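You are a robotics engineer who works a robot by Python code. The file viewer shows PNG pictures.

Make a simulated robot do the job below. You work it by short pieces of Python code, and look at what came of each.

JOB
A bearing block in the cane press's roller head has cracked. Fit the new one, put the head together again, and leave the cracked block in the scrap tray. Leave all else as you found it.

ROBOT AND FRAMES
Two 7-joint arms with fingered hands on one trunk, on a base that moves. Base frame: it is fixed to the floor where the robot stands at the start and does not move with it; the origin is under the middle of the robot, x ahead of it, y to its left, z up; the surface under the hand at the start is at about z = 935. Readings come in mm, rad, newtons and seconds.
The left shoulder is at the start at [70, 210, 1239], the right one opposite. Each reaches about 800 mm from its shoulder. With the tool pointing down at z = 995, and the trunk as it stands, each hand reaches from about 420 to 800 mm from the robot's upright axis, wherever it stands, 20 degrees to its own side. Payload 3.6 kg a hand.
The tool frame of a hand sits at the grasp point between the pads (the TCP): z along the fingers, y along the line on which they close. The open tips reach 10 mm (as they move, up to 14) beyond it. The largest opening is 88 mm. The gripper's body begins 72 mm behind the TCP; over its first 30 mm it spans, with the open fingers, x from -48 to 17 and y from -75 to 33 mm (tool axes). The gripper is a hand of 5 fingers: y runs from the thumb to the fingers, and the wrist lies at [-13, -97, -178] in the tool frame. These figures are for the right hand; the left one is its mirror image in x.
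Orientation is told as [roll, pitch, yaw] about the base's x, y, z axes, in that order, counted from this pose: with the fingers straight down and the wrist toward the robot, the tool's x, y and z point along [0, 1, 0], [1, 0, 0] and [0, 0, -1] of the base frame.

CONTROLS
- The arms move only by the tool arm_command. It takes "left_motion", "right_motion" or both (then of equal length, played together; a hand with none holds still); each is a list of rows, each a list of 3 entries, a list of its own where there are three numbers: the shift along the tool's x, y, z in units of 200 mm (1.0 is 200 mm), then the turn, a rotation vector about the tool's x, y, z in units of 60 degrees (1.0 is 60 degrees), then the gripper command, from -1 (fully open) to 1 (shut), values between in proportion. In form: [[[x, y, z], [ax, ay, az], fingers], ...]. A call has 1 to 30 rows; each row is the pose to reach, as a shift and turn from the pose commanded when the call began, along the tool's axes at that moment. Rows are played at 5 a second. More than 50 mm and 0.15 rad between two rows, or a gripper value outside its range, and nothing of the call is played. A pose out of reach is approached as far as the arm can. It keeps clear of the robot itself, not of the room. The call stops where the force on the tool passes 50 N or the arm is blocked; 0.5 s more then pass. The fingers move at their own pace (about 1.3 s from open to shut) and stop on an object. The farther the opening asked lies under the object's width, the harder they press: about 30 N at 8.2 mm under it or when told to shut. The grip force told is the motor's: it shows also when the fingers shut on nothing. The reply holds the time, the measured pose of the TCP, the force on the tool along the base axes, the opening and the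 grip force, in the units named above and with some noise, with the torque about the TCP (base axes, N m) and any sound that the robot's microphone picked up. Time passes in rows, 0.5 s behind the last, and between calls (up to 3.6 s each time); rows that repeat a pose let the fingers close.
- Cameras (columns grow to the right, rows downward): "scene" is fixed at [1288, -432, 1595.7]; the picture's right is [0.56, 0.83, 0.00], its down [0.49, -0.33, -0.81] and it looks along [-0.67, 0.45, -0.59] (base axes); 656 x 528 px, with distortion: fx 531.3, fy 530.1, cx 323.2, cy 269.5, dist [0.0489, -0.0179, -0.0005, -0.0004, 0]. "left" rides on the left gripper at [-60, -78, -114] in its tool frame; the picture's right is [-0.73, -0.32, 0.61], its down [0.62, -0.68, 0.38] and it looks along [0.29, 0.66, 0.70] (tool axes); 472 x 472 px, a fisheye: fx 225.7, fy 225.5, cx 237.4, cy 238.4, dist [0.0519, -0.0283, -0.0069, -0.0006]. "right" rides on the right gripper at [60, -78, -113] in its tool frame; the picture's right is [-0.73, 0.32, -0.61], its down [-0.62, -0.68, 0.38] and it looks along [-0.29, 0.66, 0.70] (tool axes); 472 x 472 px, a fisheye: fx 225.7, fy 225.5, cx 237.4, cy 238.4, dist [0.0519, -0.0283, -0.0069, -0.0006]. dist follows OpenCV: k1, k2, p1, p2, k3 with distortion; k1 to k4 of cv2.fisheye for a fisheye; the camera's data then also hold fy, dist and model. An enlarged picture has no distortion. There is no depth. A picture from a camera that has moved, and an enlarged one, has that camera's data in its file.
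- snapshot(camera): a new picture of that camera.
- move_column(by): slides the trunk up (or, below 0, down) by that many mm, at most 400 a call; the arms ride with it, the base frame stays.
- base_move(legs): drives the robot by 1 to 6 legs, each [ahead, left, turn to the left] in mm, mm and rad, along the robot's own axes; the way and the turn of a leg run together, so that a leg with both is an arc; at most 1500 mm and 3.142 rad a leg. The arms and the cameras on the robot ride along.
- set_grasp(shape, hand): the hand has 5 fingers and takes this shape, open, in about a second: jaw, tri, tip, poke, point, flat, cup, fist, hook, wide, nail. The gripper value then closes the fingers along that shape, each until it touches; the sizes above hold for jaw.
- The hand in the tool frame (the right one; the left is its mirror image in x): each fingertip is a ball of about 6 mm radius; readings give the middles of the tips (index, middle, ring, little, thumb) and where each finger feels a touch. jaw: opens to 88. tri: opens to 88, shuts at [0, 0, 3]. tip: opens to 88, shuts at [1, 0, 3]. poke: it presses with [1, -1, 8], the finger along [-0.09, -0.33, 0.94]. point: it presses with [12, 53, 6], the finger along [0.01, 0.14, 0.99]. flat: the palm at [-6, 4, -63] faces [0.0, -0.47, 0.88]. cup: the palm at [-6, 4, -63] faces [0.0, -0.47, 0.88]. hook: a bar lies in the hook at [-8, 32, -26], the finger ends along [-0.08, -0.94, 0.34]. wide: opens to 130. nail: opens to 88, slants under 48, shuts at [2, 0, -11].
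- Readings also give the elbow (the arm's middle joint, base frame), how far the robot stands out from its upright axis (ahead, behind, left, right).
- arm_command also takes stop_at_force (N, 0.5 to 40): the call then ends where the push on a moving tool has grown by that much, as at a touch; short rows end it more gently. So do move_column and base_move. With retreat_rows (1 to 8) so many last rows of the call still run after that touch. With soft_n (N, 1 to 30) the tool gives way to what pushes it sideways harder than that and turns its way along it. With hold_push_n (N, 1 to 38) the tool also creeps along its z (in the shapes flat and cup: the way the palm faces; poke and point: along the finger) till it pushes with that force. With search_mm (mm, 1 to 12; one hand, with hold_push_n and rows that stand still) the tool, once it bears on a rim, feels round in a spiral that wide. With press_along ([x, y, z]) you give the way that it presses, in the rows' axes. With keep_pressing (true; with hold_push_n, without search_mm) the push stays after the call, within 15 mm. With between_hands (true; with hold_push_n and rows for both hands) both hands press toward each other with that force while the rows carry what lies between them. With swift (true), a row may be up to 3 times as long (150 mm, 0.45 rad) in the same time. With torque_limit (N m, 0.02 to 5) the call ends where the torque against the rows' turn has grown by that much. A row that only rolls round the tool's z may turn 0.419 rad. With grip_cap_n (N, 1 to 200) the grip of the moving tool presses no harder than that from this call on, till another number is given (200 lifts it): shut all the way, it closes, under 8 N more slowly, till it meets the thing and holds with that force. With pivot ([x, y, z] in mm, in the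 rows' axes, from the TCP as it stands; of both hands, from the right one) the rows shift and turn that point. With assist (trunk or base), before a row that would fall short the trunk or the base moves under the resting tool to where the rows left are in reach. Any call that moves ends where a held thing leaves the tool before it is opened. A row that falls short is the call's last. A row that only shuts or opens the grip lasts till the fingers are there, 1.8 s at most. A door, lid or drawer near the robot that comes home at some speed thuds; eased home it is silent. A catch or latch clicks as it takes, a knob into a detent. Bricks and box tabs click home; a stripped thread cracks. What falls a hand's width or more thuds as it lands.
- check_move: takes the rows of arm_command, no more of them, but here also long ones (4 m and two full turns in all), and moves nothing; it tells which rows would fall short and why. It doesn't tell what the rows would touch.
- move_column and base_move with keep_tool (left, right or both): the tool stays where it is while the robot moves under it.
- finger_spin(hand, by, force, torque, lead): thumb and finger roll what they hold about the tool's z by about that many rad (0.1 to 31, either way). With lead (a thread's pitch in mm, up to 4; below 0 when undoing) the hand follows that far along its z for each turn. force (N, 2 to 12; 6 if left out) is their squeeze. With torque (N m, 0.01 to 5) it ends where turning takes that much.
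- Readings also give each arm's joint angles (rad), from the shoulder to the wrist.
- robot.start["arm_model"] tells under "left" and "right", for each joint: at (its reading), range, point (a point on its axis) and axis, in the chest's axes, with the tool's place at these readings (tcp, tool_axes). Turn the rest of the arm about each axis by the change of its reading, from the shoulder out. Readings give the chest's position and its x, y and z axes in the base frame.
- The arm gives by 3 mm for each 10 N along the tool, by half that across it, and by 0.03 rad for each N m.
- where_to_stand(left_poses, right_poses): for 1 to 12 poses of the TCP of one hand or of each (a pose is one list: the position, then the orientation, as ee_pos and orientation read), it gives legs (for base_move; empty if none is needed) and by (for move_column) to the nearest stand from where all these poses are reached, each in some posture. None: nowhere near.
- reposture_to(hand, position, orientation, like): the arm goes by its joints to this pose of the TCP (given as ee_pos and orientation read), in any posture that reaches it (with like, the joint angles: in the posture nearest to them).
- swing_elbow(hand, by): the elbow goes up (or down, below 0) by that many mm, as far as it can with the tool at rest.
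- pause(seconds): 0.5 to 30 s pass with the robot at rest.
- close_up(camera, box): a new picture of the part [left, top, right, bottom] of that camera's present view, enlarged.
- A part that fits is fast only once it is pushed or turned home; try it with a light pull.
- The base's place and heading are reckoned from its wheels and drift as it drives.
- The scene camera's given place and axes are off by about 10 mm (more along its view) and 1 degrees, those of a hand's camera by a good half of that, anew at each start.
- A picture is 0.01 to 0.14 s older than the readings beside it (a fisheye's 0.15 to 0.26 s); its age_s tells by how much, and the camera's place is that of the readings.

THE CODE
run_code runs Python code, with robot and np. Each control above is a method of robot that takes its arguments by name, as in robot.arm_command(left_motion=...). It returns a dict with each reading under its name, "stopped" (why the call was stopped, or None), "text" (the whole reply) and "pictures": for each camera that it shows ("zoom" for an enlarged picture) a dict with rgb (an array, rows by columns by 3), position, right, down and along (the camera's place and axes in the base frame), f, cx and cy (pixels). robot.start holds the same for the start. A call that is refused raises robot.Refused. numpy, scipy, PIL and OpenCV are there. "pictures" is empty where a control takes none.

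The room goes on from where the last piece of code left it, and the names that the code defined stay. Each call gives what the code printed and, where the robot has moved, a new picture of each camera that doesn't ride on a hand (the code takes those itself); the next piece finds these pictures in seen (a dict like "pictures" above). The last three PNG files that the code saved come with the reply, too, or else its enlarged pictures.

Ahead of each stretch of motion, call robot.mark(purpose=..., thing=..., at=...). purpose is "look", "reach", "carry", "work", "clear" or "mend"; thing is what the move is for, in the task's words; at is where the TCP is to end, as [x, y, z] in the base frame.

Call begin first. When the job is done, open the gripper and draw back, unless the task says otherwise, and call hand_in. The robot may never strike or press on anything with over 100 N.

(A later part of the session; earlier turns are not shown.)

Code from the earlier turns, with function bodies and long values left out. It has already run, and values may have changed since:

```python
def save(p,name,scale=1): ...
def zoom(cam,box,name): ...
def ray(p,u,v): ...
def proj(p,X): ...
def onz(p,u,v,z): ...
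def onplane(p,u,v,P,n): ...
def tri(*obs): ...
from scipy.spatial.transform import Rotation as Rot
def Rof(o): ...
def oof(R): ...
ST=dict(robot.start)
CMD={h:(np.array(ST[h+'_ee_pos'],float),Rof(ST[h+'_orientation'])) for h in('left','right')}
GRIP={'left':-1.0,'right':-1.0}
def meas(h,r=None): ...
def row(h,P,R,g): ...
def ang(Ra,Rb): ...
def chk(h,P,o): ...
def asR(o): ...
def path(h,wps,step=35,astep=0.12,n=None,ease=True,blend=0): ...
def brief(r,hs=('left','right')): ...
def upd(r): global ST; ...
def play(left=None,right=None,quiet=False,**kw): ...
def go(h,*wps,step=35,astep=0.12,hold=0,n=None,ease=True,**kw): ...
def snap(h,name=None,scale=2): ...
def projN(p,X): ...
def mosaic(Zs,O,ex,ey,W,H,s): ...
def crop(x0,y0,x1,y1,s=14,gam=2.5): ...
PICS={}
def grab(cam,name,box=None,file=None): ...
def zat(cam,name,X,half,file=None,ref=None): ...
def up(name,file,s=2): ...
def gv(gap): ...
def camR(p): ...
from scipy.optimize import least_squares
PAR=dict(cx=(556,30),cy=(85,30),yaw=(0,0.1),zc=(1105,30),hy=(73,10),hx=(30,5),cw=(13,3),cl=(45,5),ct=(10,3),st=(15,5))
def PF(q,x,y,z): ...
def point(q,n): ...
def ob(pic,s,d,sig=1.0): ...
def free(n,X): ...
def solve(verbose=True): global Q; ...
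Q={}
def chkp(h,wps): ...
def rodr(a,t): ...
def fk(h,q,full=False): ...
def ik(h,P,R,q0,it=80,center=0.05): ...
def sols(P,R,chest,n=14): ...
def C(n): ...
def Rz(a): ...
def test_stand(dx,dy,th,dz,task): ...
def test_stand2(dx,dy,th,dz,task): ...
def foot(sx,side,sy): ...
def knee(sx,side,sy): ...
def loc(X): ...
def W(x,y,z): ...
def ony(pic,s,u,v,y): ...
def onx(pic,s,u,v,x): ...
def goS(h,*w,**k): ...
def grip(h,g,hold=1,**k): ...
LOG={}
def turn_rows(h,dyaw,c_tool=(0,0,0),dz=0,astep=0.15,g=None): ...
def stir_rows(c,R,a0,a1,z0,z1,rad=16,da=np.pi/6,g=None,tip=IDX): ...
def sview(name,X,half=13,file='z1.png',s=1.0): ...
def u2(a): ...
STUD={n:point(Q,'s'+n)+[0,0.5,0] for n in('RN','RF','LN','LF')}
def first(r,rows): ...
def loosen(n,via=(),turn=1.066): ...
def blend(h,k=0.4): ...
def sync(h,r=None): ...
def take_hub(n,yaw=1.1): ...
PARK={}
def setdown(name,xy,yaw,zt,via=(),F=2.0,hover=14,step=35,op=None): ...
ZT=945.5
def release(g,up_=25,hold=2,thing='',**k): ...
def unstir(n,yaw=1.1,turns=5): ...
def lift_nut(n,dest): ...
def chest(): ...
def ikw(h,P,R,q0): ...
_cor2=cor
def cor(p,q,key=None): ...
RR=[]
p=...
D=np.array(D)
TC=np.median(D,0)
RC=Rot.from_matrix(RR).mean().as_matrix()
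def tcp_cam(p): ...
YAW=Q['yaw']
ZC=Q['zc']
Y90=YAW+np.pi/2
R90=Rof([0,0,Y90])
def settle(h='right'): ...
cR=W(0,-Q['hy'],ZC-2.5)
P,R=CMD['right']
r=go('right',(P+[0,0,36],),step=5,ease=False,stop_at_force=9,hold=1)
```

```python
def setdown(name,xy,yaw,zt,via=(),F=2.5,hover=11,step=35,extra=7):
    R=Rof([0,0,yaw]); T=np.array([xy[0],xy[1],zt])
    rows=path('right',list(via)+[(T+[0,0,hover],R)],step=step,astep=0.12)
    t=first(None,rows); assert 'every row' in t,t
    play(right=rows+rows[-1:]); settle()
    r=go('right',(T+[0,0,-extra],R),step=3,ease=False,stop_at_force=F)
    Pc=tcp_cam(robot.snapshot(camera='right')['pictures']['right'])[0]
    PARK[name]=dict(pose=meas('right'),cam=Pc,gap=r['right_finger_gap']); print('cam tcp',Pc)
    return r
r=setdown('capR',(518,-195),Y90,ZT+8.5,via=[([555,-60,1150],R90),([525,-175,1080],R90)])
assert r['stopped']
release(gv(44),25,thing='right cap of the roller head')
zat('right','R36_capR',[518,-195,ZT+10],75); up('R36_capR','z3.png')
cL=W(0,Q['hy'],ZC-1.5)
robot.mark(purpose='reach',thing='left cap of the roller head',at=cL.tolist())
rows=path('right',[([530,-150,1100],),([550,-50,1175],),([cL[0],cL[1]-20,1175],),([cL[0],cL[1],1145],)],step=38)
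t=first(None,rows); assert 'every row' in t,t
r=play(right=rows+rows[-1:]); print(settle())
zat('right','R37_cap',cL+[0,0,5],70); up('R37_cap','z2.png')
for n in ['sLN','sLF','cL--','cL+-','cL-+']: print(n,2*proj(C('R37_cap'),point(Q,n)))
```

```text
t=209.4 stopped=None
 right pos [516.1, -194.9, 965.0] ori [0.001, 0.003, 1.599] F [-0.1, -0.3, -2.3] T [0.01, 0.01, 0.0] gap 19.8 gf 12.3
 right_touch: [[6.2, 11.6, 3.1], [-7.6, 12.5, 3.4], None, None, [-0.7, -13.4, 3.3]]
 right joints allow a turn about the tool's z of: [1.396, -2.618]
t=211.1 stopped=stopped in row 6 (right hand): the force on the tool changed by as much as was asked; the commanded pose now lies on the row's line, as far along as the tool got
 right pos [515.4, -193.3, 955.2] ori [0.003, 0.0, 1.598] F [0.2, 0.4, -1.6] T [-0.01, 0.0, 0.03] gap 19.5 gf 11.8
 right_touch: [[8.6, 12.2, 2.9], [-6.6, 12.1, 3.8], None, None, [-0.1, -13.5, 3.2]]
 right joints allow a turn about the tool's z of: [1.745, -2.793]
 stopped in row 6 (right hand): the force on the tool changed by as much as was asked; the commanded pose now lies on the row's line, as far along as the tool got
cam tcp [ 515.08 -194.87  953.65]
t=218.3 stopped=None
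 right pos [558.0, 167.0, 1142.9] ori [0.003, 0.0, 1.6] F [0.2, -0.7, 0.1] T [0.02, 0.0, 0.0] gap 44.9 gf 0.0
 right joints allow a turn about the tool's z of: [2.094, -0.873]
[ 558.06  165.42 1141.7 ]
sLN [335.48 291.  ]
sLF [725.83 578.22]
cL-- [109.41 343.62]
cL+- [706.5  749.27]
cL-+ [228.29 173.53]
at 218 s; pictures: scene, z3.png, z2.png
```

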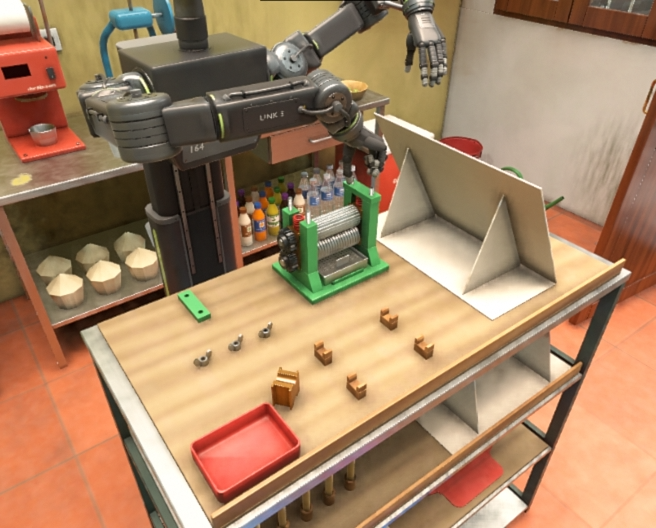

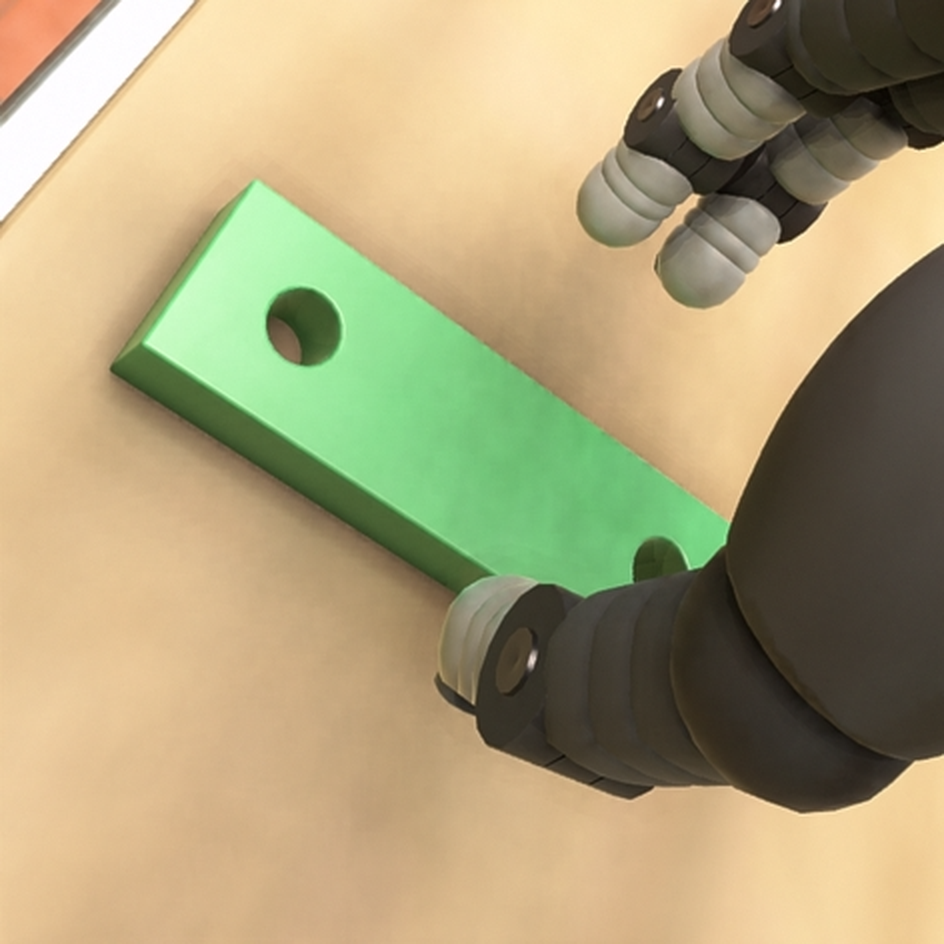

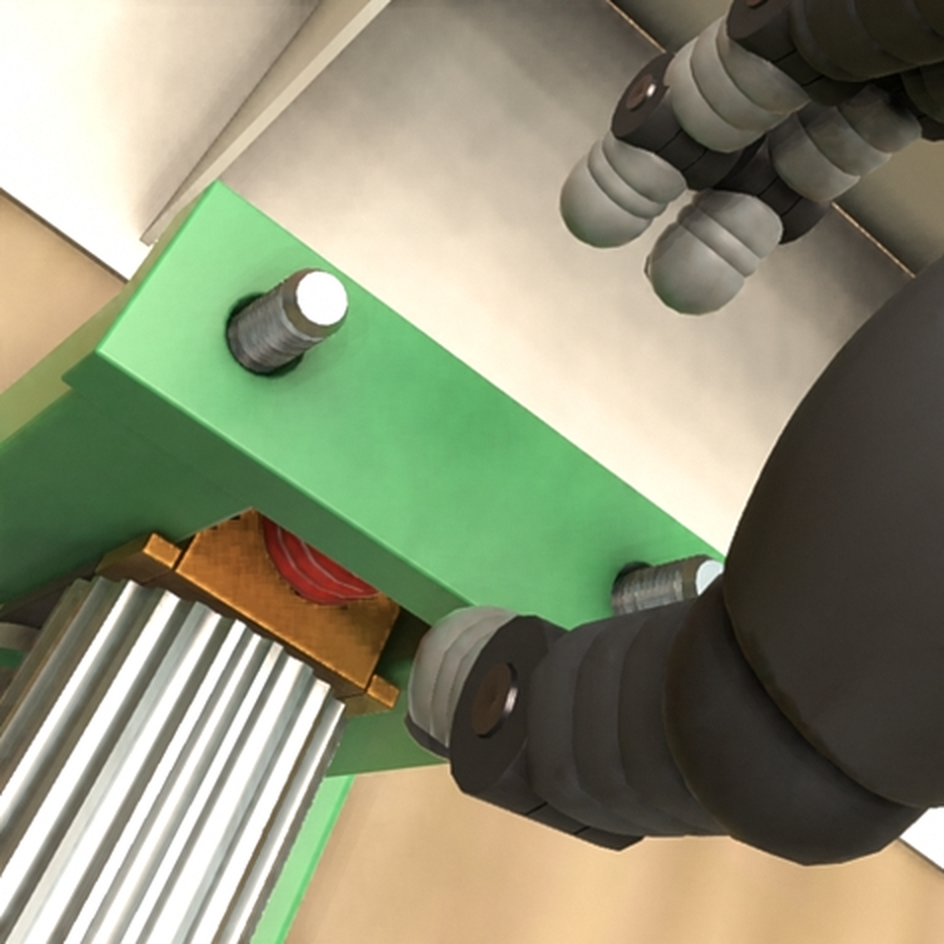

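```python
ob('R37_cap',2,{'sLN':(322,296),'cL--':(98,351),'cL-+':(217,179),'cL--b':(62,378)})
ob('R34_cap',2,{'sRN':(340,241),'cR--':(63,304),'cR-+':(194,110),'cR--b':(14,344)})
def locate(name,obs,s=2,sr=0.002,st=3.0):
    """true TCP in the press model's frame from known points in a picture"""
    p=cor(PICS[name],Q); Pc,Rc=tcp_cam(PICS[name]); items=list(obs.items() if isinstance(obs,dict) else obs)
    def mod(x):
        o=dict(p); A=Rot.from_rotvec(x[3:]*sr).as_matrix(); o['position']=Pc+A@(p['position']-Pc)+x[:3]*st
        for k in('right','down','along'): o[k]=A@p[k]
        return o,A
    def f(x):
        o,_=mod(x); return np.r_[np.concatenate([proj(o,point(Q,n))-[(u+.5)/s-.5,(v+.5)/s-.5] for n,(u,v) in items]),x]
    so=least_squares(f,np.zeros(6)); o,A=mod(so.x); print(name,'shift',so.x[:3]*st,'rot',so.x[3:]*sr*1000,'res',so.fun[:-6].round(1))
    return Pc+so.x[:3]*st,A@Rc,o
solve(False)
Pt,Rt,_=locate('R37_cap',{'sLN':(322,296),'cL--':(98,351),'cL-+':(217,179),'cL--b':(62,378)}); print(Pt,CMD['right'][0])
CMD['right']=(Pt,CMD['right'][1])
cL=W(0,Q['hy'],Q['zc']-2.5)
r=go('right',(cL,R90),step=12,stop_at_force=4)
r=grip('right',1,hold=2,grip_cap_n=12); print(r['right_fingertips'])
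LOG['capL']=dict(meas=meas('right'),cmd=CMD['right'],touch=ST.get('right_touch'))
zat('right','R38_cap',cL,70); up('R38_cap','z2.png')
t=r['right_touch']; assert t[0] and t[1] and t[4]
robot.mark(purpose='carry',thing='left cap of the roller head',at=[518,-122,954])
P,R=CMD['right']
r=go('right',(P+[0,0,36],),step=5,ease=False,stop_at_force=9); assert not r['stopped']
zat('right','R39_cap',meas('right')[0],70); up('R39_cap','z3.png')
```

```text
R37_cap shift [0.26 0.35 1.08] rot [ 0.04  0.18 -0.27] res [ 0.4  0.5 -0.4 -0.6  0.   0.2 -0.  -0.1]
[ 558.33  165.77 1142.77] [ 559.03  166.41 1143.15]
t=220.2 stopped=None
 right pos [559.6, 166.3, 1113.2] ori [-0.002, -0.003, 1.607] F [-0.2, 0.2, -0.4] T [0.02, 0.03, 0.0] gap 44.9 gf 0.1
 right joints allow a turn about the tool's z of: [2.094, -0.873]
t=222.6 stopped=None
 right pos [559.5, 166.3, 1113.2] ori [-0.002, -0.003, 1.607] F [-1.6, 1.1, 0.5] T [0.01, 0.03, -0.01] gap 22.0 gf 11.8
 left_mean force: [-0.01, 0.24, -0.02]
 right_mean force: [-0.14, 0.45, 0.23]
 right_touch: [[6.7, 13.0, 3.1], [-8.6, 12.9, 3.8], None, None, [0.5, -12.5, 1.6]]
 right joints allow a turn about the tool's z of: [2.094, -0.873]
[[7.9, 16.0, 2.4], [-7.3, 15.3, 3.7], [-20.5, -6.3, -53.0], [-29.9, -5.7, -58.0], [-0.3, -16.6, 2.3]]
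t=224.6 stopped=None
 right pos [561.0, 166.3, 1148.9] ori [-0.002, -0.003, 1.607] F [0.1, -1.0, -2.4] T [0.01, 0.0, -0.01] gap 21.7 gf 11.8
 right_touch: [[6.6, 12.0, 2.9], [-8.1, 12.4, 3.5], None, None, [0.5, -14.0, 2.6]]
 right joints allow a turn about the tool's z of: [2.094, -0.873]
at 225 s; pictures: scene, z2.png, z3.png
```

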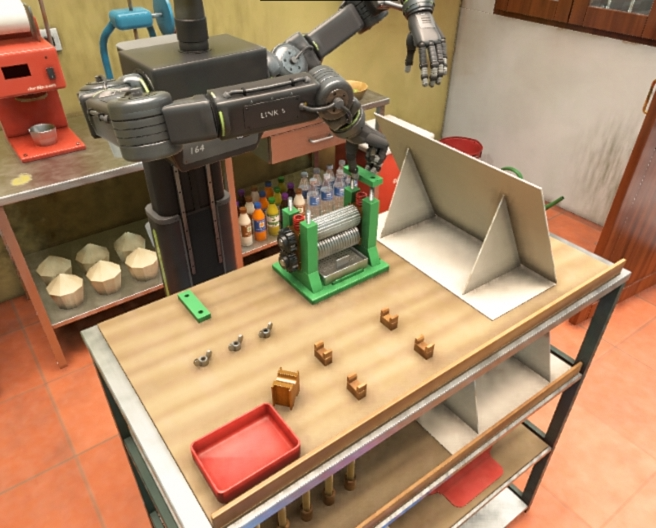

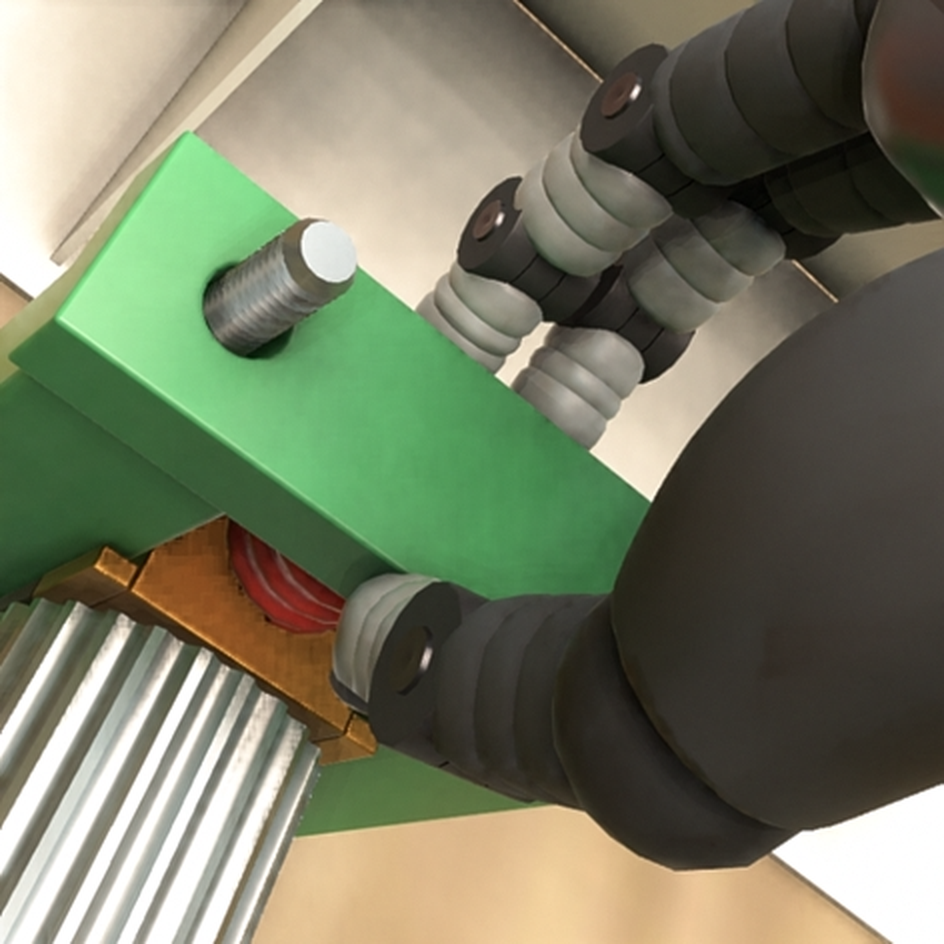

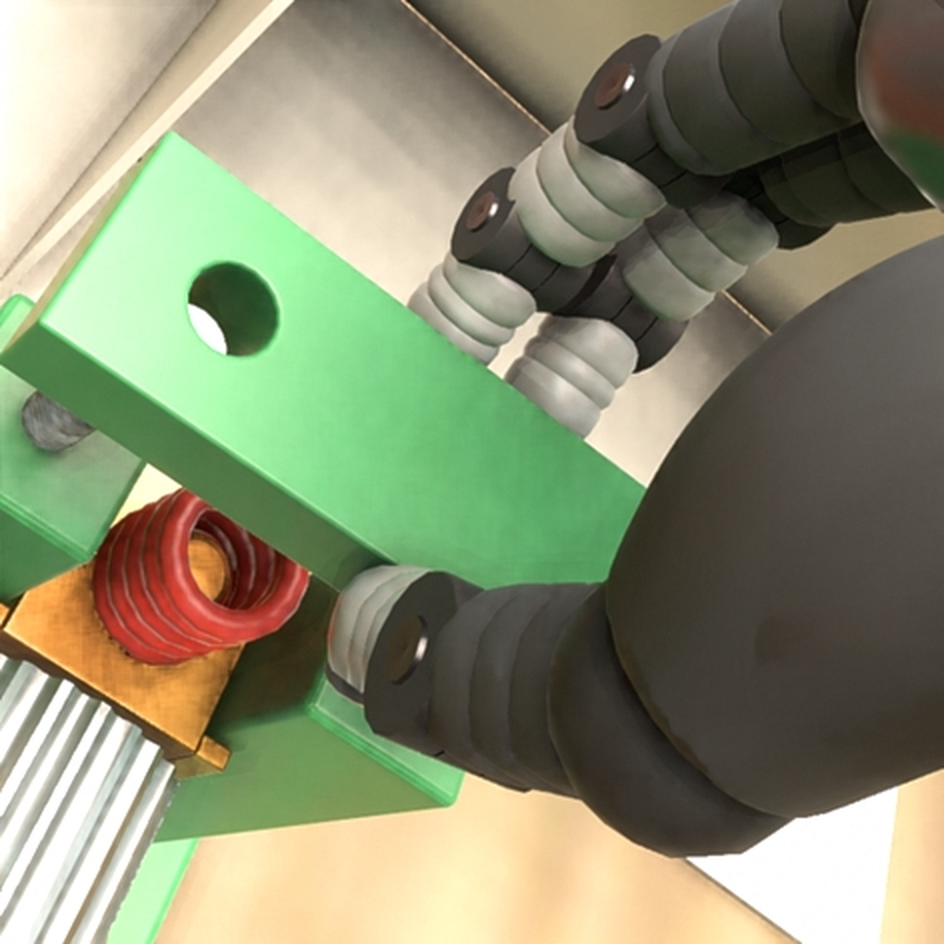

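```python
ob('R38_cap',2,{'sLN':(329,252),'cL--':(56,319),'cL-+':(188,129),'cL--b':(9,357)})
r=setdown('capL',(518,-122),Y90,ZT+8.5,via=[([555,120,1165],R90),([540,-40,1160],R90),([522,-115,1090],R90)])
assert r['stopped']
release(gv(44),25,thing='left cap of the roller head')
zat('right','R40_capL',[518,-122,ZT+10],75); up('R40_capL','z3.png')
YS=2.15; RS=Rof([0,0,YS])
sp=W(0,-Q['hy'],1100)
robot.mark(purpose='reach',thing='right spring',at=sp.tolist())
go('right',([530,-115,1100],),([550,-60,1175],[0,0,1.9]),step=38)
r=upd(robot.set_grasp(shape='tip',hand='right')); GRIP['right']=-1
rows=path('right',[([sp[0],sp[1]-5,1170],RS,gv(40)),([sp[0],sp[1],1142],RS,gv(36))],step=25)
t=first(None,rows); assert 'every row' in t,t
r=play(right=rows+rows[-1:]*2); print(settle(),r['right_fingertips'])
zat('right','R41_sp',sp+[0,0,5],65); up('R41_sp','z2.png')
sview('S_g',sp+[0,0,25],28)
```

```text
t=229.2 stopped=None
 right pos [520.7, -121.4, 966.7] ori [-0.002, -0.003, 1.607] F [0.5, -0.3, -2.2] T [-0.01, -0.03, -0.03] gap 21.2 gf 11.8
 right_touch: [[7.3, 12.4, 2.6], [-6.5, 12.6, 2.6], None, None, [-0.4, -13.2, 1.6]]
 right joints allow a turn about the tool's z of: [1.571, -2.793]
t=231.0 stopped=stopped in row 7 (right hand): the force on the tool changed by as much as was asked; the commanded pose now lies on the row's line, as far along as the tool got
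 right pos [521.3, -121.4, 955.3] ori [-0.002, -0.003, 1.607] F [0.3, -1.0, -0.9] T [0.02, -0.02, 0.0] gap 21.2 gf 11.4
 right_touch: [[6.2, 11.3, 2.4], [-6.5, 11.7, 3.9], None, None, [1.1, -13.9, 1.9]]
 right joints allow a turn about the tool's z of: [1.571, -2.793]
 stopped in row 7 (right hand): the force on the tool changed by as much as was asked; the commanded pose now lies on the row's line, as far along as the tool got
cam tcp [ 519.53 -122.1   954.69]
t=236.4 stopped=None
 right pos [548.1, -61.5, 1176.3] ori [-0.001, 0.0, 1.904] F [1.2, 0.1, 0.4] T [-0.01, -0.02, -0.01] gap 43.7 gf 0.1
 right joints allow a turn about the tool's z of: [3.316, -0.524]
t=239.4 stopped=None
 right pos [565.5, 18.0, 1143.1] ori [0.003, -0.002, 2.15] F [-0.9, 0.5, 0.2] T [0.02, -0.03, 0.0] gap 35.6 gf 0.1
 left_mean force: [0.21, -0.06, -0.03]
 right_mean force: [0.23, 0.25, -0.13]
 right joints allow a turn about the tool's z of: [3.491, -0.349]
[ 565.09   16.7  1141.75] [[0.2, 23.3, 2.9], [-6.2, -3.0, -39.0], [-21.4, -6.8, -46.5], [-30.5, -6.5, -51.4], [0.1, -25.0, 3.3]]
at 239 s; pictures: scene, z3.png, z2.png, z1.png
```

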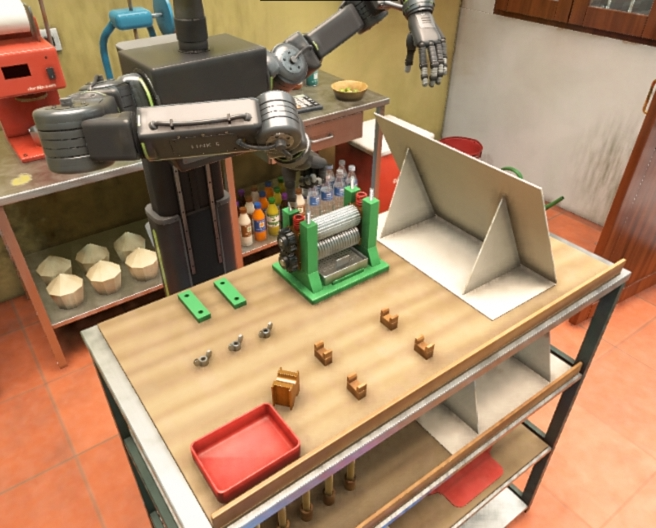

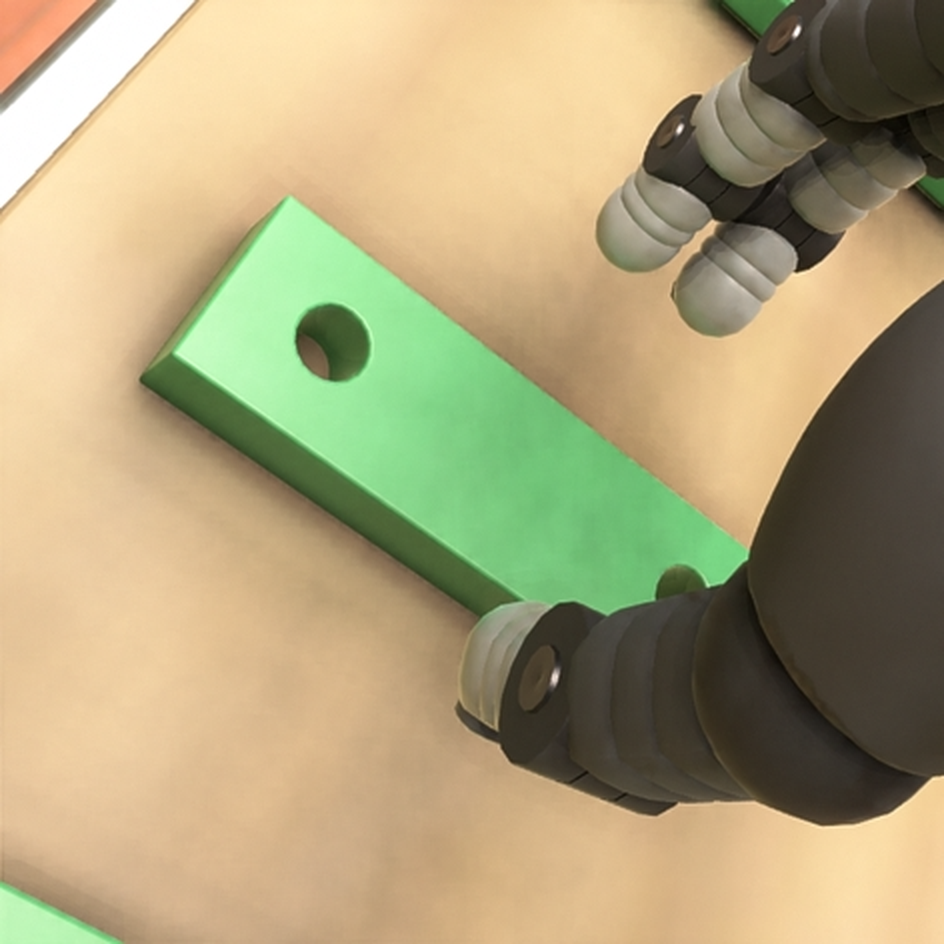

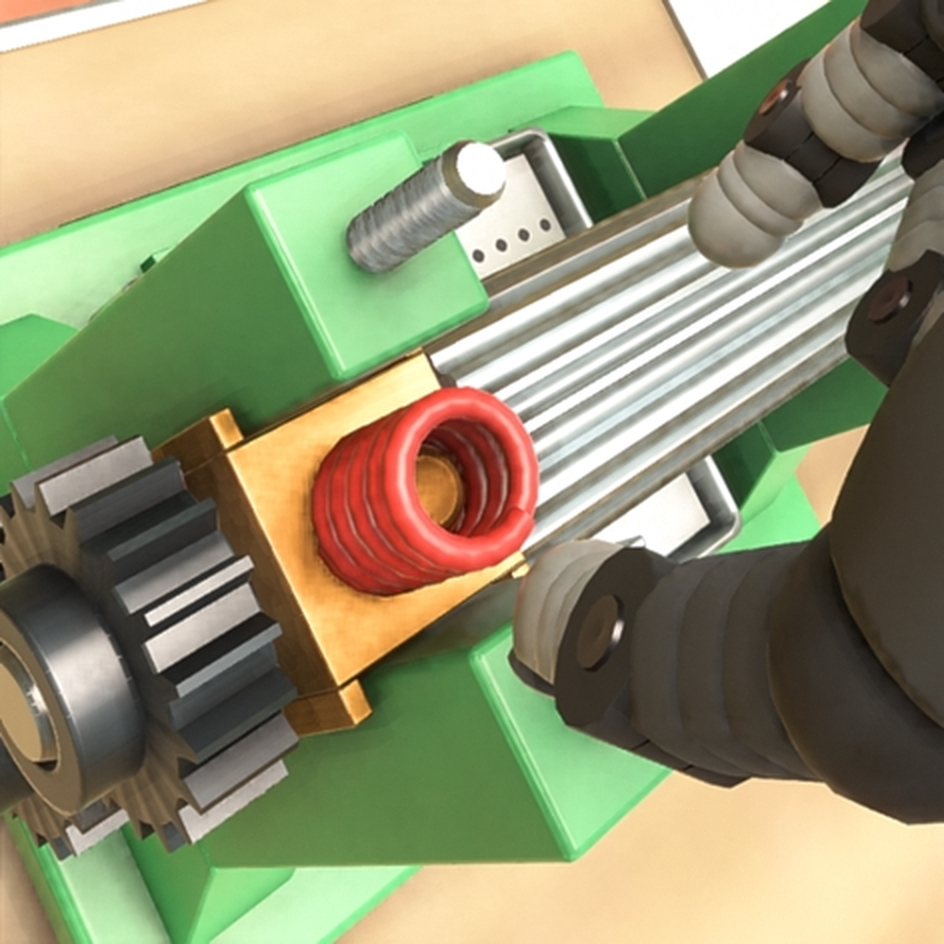

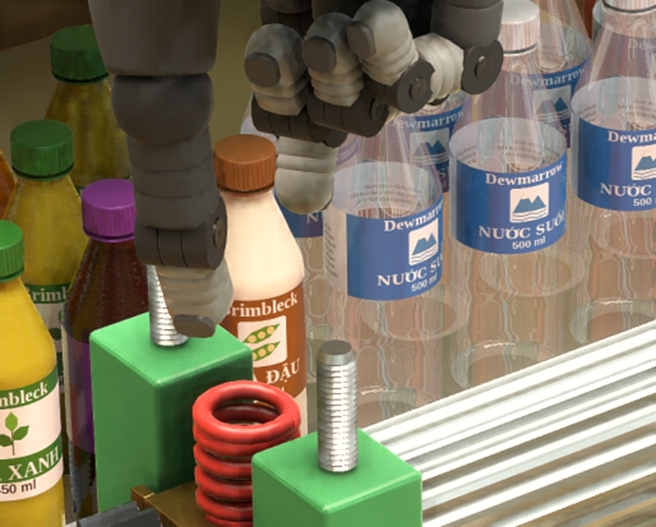

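```python
Pt,Rt,pc=locate('R41_sp',{'sRN':(481,167)}); print(Pt,CMD['right'][0])
PICS['R41c_sp']=pc
print('spring',loc(onz(pc,468/2,478/2,1101.5)),'spigot',loc(onz(pc,432/2,488/2,1090)))
for n,uv in dict(a=(210,416),b=(228,409),c=(226,450),d=(356,727),e=(371,713),f=(337,687),g=(421,351)).items(): print(n,loc(onz(pc,uv[0]/2,uv[1]/2,1078)))
for n,uv in dict(p1=(244,187),p2=(404,129),p3=(489,312),p4=(339,379),q1=(468,650),q2=(570,862)).items(): print(n,loc(onz(pc,uv[0]/2,uv[1]/2,1102.5)))
def Ry(a): return Rot.from_euler('y',a).as_matrix()
def tilt(deg,yaw=None): 
    yaw=Y90 if yaw is None else yaw
    return Rz(yaw-np.pi/2)@Ry(-np.radians(deg))@Rof([0,0,np.pi/2])
RT=tilt(22); print(RT)
for P in (W(0,-75,1100),W(0,75,1085),W(0,75,1160),[605,-120,960],[600,-260,965],[515,-270,965]):
    print(P,ikw('right',P,RT,ST['right_joint angles'])[1:3])
```

```text
R41_sp shift [0.35 0.54 0.34] rot [ 0.    0.   -0.01] res [0. 0.]
[ 565.44   17.23 1142.09] [ 565.46   17.07 1142.17]
spring [   0.4  -76.8 1101.5] spigot [   0.1  -75.1 1090. ]
a [ -20.6  -91.3 1078. ]
b [ -20.4  -88.9 1078. ]
c [ -15.9  -91.3 1078. ]
d [  21.1  -91.4 1078. ]
e [  20.8  -89.  1078. ]
f [  15.8  -91.4 1078. ]
g [ -15.9  -60.5 1078. ]
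p1 [ -41.7  -87.  1102.5]
p2 [ -41.7  -63.6 1102.5]
p3 [ -16.   -64.4 1102.5]
p4 [ -16.9  -86.7 1102.5]
q1 [  16.6  -86.9 1102.5]
q2 [  41.9  -87.  1102.5]
[[-0.93 -0.03  0.37]
 [-0.03  1.    0.01]
 [-0.37  0.   -0.93]]
[ 565.85   16.89 1100.  ] (np.float64(3.0619805018988156e-08), np.float64(0.35809448542650824))
[ 560.49  166.8  1085.  ] (np.float64(3.0619993508802864e-08), np.float64(0.5241980013422027))
[ 560.49  166.8  1160.  ] (np.float64(3.061981880364709e-08), np.float64(0.48773769098416864))
[605, -120, 960] (np.float64(3.061974275239195e-08), np.float64(0.5029651537991722))
[600, -260, 965] (np.float64(3.061968850820327e-08), np.float64(0.622712321619521))
[515, -270, 965] (np.float64(3.061988688798737e-08), np.float64(0.34340094341258354))
at 239 s; pictures: none, as the robot has not moved
```

```python
PIN=np.array([0.6,0,3.0])
def pin(X,R): return np.array(X,float)-R@PIN
CMD['right']=(Pt,CMD['right'][1])
T=pin(W(0,-75.3,1095.5),RT)
rows=path('right',[(T+[0,0,40],RT,gv(34)),(T+[0,0,24],RT)],step=20,astep=0.13)
t=first(None,rows); assert 'every row' in t,t
r=play(right=rows+rows[-1:],grip_cap_n=6); print(settle())
r=go('right',(T,RT),step=10,stop_at_force=3); assert not r['stopped']
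r=grip('right',1,hold=2,grip_cap_n=6); print(r['right_fingertips'])
LOG['sprR']=dict(meas=meas('right'),cmd=CMD['right'],touch=ST.get('right_touch'))
zat('right','R42_sp',T,65); up('R42_sp','z2.png'); sview('S_g',T+[0,0,15],28)
```

```text
t=241.5 stopped=None
 right pos [563.1, 17.8, 1120.6] ori [-0.387, 0.006, 1.606] F [0.1, -0.6, 0.3] T [0.0, 0.01, 0.01] gap 34.7 gf 0.1
 right joints allow a turn about the tool's z of: [2.793, -2.793]
[ 563.79   16.   1121.6 ]
t=242.9 stopped=None
 right pos [563.2, 15.6, 1099.1] ori [-0.387, 0.006, 1.606] F [-0.3, 0.4, -0.6] T [-0.01, 0.03, -0.02] gap 34.7 gf 0.2
 right joints allow a turn about the tool's z of: [2.618, -2.967]
t=244.7 stopped=None
 right pos [563.2, 15.5, 1098.9] ori [-0.387, 0.006, 1.606] F [-0.3, -0.2, 0.9] T [0.0, 0.02, -0.03] gap 20.1 gf 6.2
 left_mean force: [-0.12, -0.08, 0.0]
 right_mean force: [0.11, 0.03, -0.05]
 right_touch: [[0.9, 10.9, 3.2], None, None, None, [0.6, -11.0, 2.3]]
 right joints allow a turn about the tool's z of: [2.618, -2.967]
[[0.5, 14.9, 2.3], [-7.2, -3.0, -47.1], [-21.1, -6.3, -52.0], [-30.2, -6.0, -56.5], [0.4, -14.6, 2.5]]
at 245 s; pictures: scene, z2.png, z1.png
```

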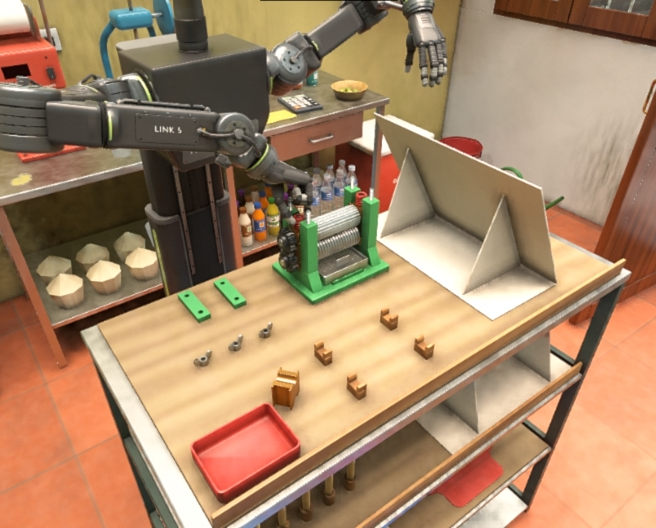

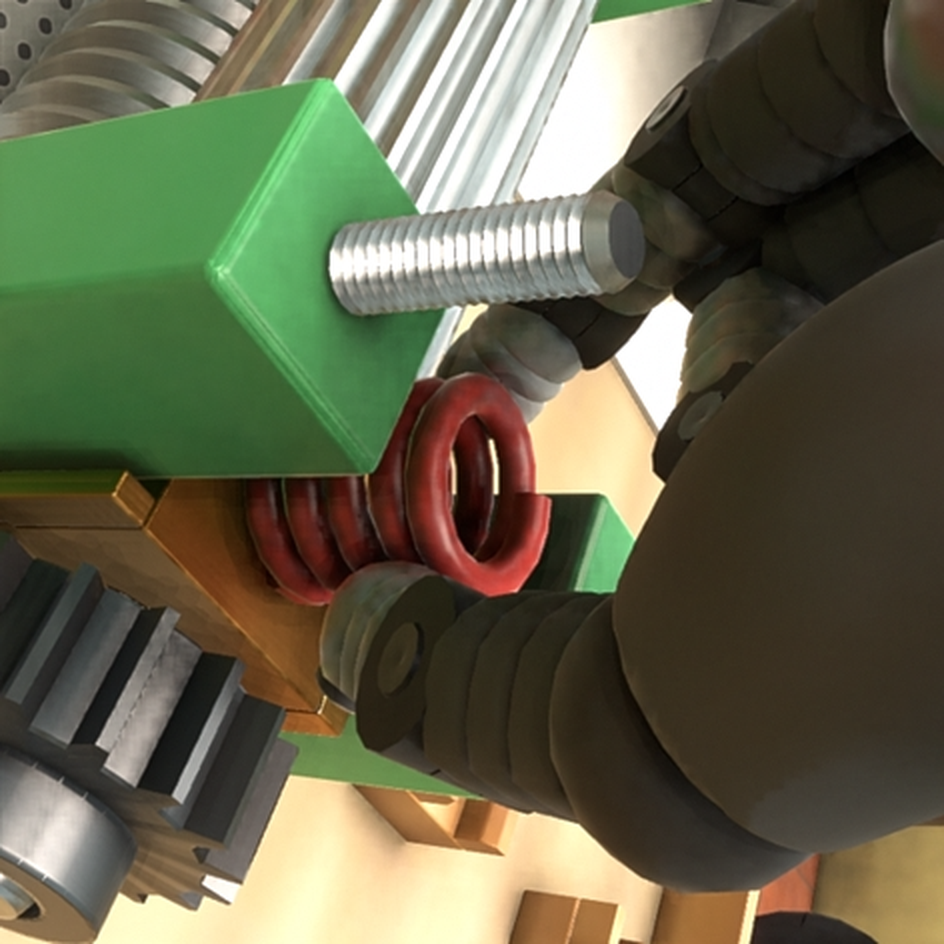

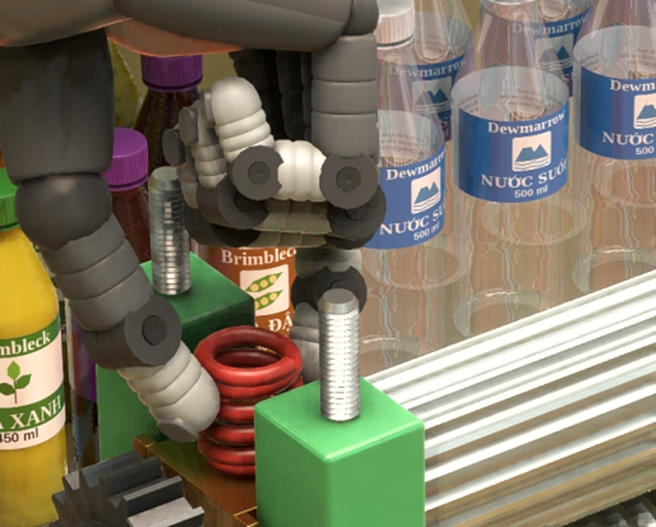

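```python
ob('R41_sp',2,{'sRN':(481,167)}); ob('R42_sp',2,{'sRN':(627,241)})
def setdownR(name,X,R,via=(),F=2.5,hover=11,step=35,extra=7):
    T=np.array(X,float)
    rows=path('right',list(via)+[(T+[0,0,hover],R)],step=step,astep=0.12)
    t=first(None,rows); assert 'every row' in t,t
    play(right=rows+rows[-1:]); settle()
    r=go('right',(T+[0,0,-extra],R),step=3,ease=False,stop_at_force=F)
    Pc=tcp_cam(robot.snapshot(camera='right')['pictures']['right'])[0]
    PARK[name]=dict(pose=meas('right'),cam=Pc,gap=r['right_finger_gap']); print('cam tcp',Pc)
    return r
robot.mark(purpose='carry',thing='right spring',at=[603,-185,966])
P,R=CMD['right']
r=go('right',(P+[0,0,18],),step=4,ease=False,stop_at_force=4); assert not r['stopped']
zat('right','R43_sp',meas('right')[0],65); up('R43_sp','z2.png')
assert r['right_touch'][0] and r['right_touch'][4]
r=setdownR('sprR',[603,-185,ZT+21],RT,via=[(P+[0,0,58],),([580,-60,1150],),([600,-170,1070],)],F=2)
zat('right','R44_sp',meas('right')[0],65); up('R44_sp','z3.png')
```

```text
t=246.2 stopped=None
 right pos [565.2, 15.3, 1115.7] ori [-0.381, -0.005, 1.606] F [0.0, -0.2, -0.2] T [0.0, 0.03, 0.01] gap 20.2 gf 6.2
 right_touch: [[0.7, 10.8, 3.0], None, None, None, [1.1, -10.6, 2.5]]
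 right joints allow a turn about the tool's z of: [2.793, -2.793]
t=249.8 stopped=None
 right pos [602.6, -185.2, 979.0] ori [-0.384, 0.002, 1.607] F [0.6, -0.1, -0.5] T [0.01, -0.03, -0.02] gap 20.2 gf 6.2
 right_touch: [[0.9, 11.4, 3.3], None, None, None, [0.8, -10.5, 2.3]]
 right joints allow a turn about the tool's z of: [0.175, -3.316]
t=251.9 stopped=stopped in row 7 (right hand): the force on the tool changed by as much as was asked; the commanded pose now lies on the row's line, as far along as the tool got
 right pos [603.9, -183.9, 964.4] ori [-0.384, 0.002, 1.607] F [-0.2, 0.1, -0.2] T [0.01, 0.02, 0.0] gap 18.7 gf 5.7
 right_touch: [[1.0, 11.0, 3.1], None, None, None, [0.7, -10.6, 2.1]]
 right joints allow a turn about the tool's z of: [0.175, -3.316]
 stopped in row 7 (right hand): the force on the tool changed by as much as was asked; the commanded pose now lies on the row's line, as far along as the tool got
cam tcp [ 602.87 -184.64  963.96]
at 252 s; pictures: scene, z2.png, z3.png
```

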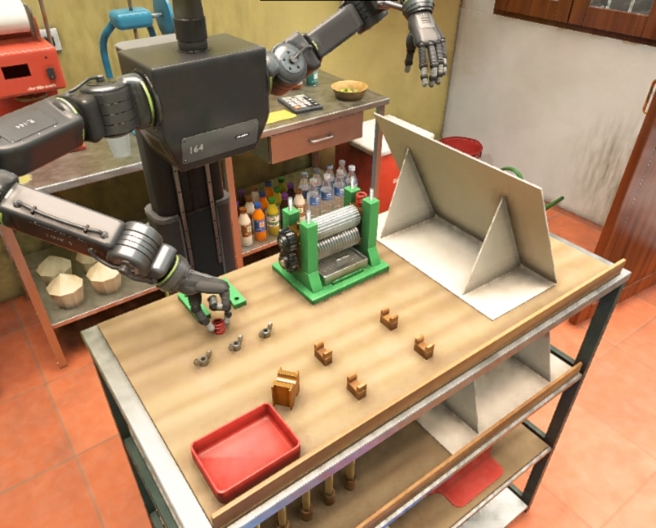

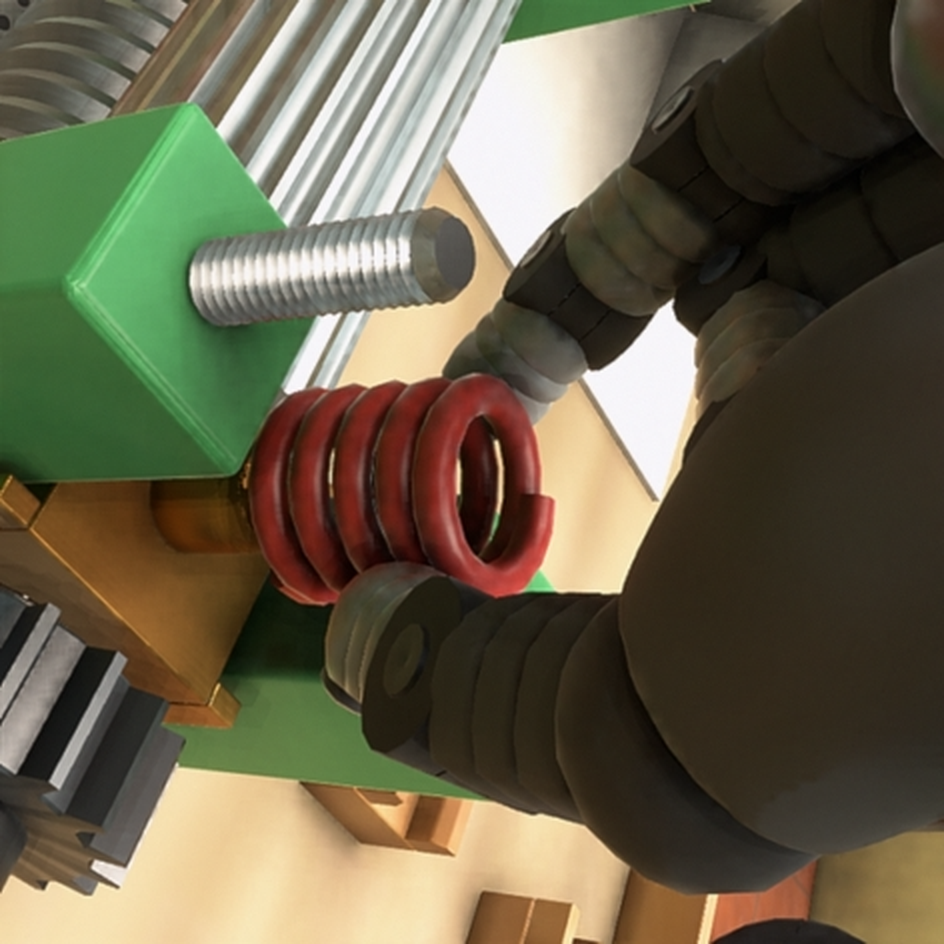

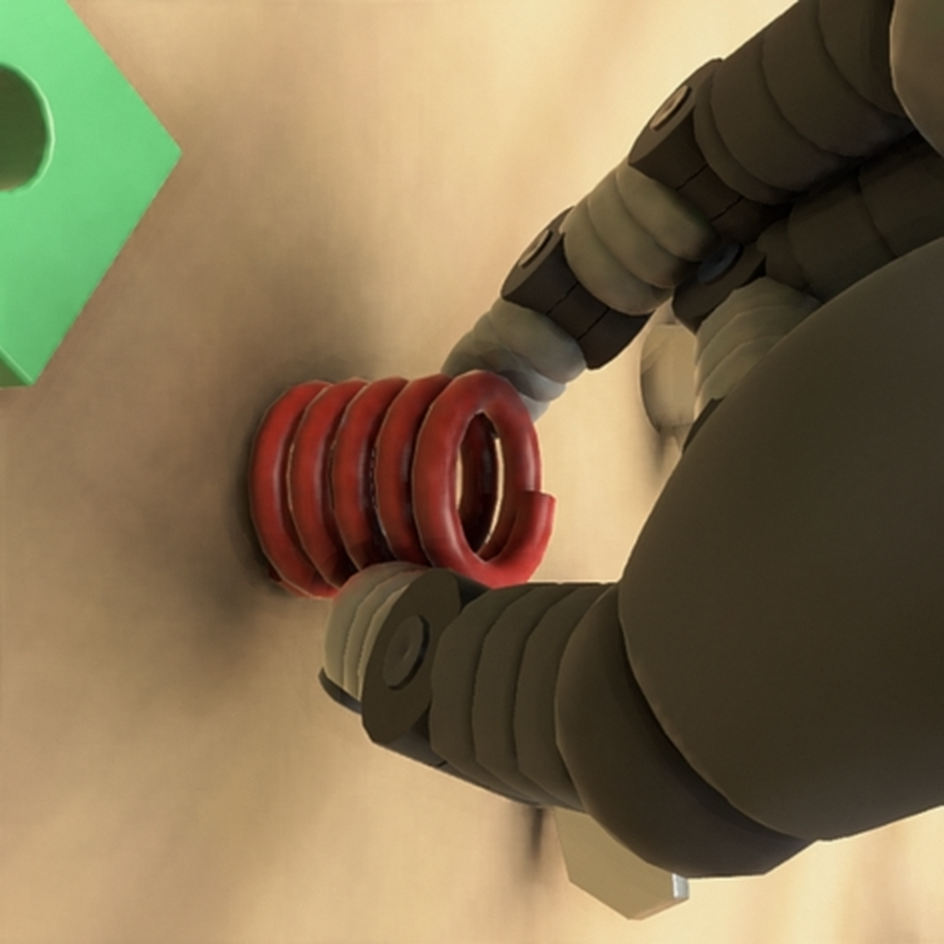

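```python
print(ST['right_joint angles'])
release(gv(34),30,thing='right spring')
zat('right','R45_sprR',[604,-185,ZT+15],55); up('R45_sprR','z3.png')
T=pin(W(0,75.3,1095.5),RT)
robot.mark(purpose='reach',thing='left spring',at=T.tolist())
rows=path('right',[([595,-140,1110],),([575,-50,1175],),(T+[0,-25,78],),(T+[0,0,50],),(T+[0,0,24],)],step=38)
t=first(None,rows); assert 'every row' in t,t
r=play(right=rows+rows[-1:]); print(settle(),r['right_joint angles'])
zat('right','R46_sp',T,65); up('R46_sp','z2.png')
print(2*proj(C('R46_sp'),point(Q,'sLN')))
```

```text
[1.649, 1.258, -2.018, 1.99, 1.827, -0.545, -1.155]
t=259.5 stopped=None
 right pos [559.2, 166.6, 1122.1] ori [-0.384, 0.002, 1.607] F [0.4, 0.1, 0.5] T [0.01, 0.0, -0.01] gap 35.0 gf 0.1
 right joints allow a turn about the tool's z of: [1.745, -1.571]
[ 558.04  165.88 1122.86] [2.009, 0.246, -1.864, 1.855, 1.456, -0.668, 0.141]
[585.68 266.22]
at 259 s; pictures: scene, z3.png, z2.png
```

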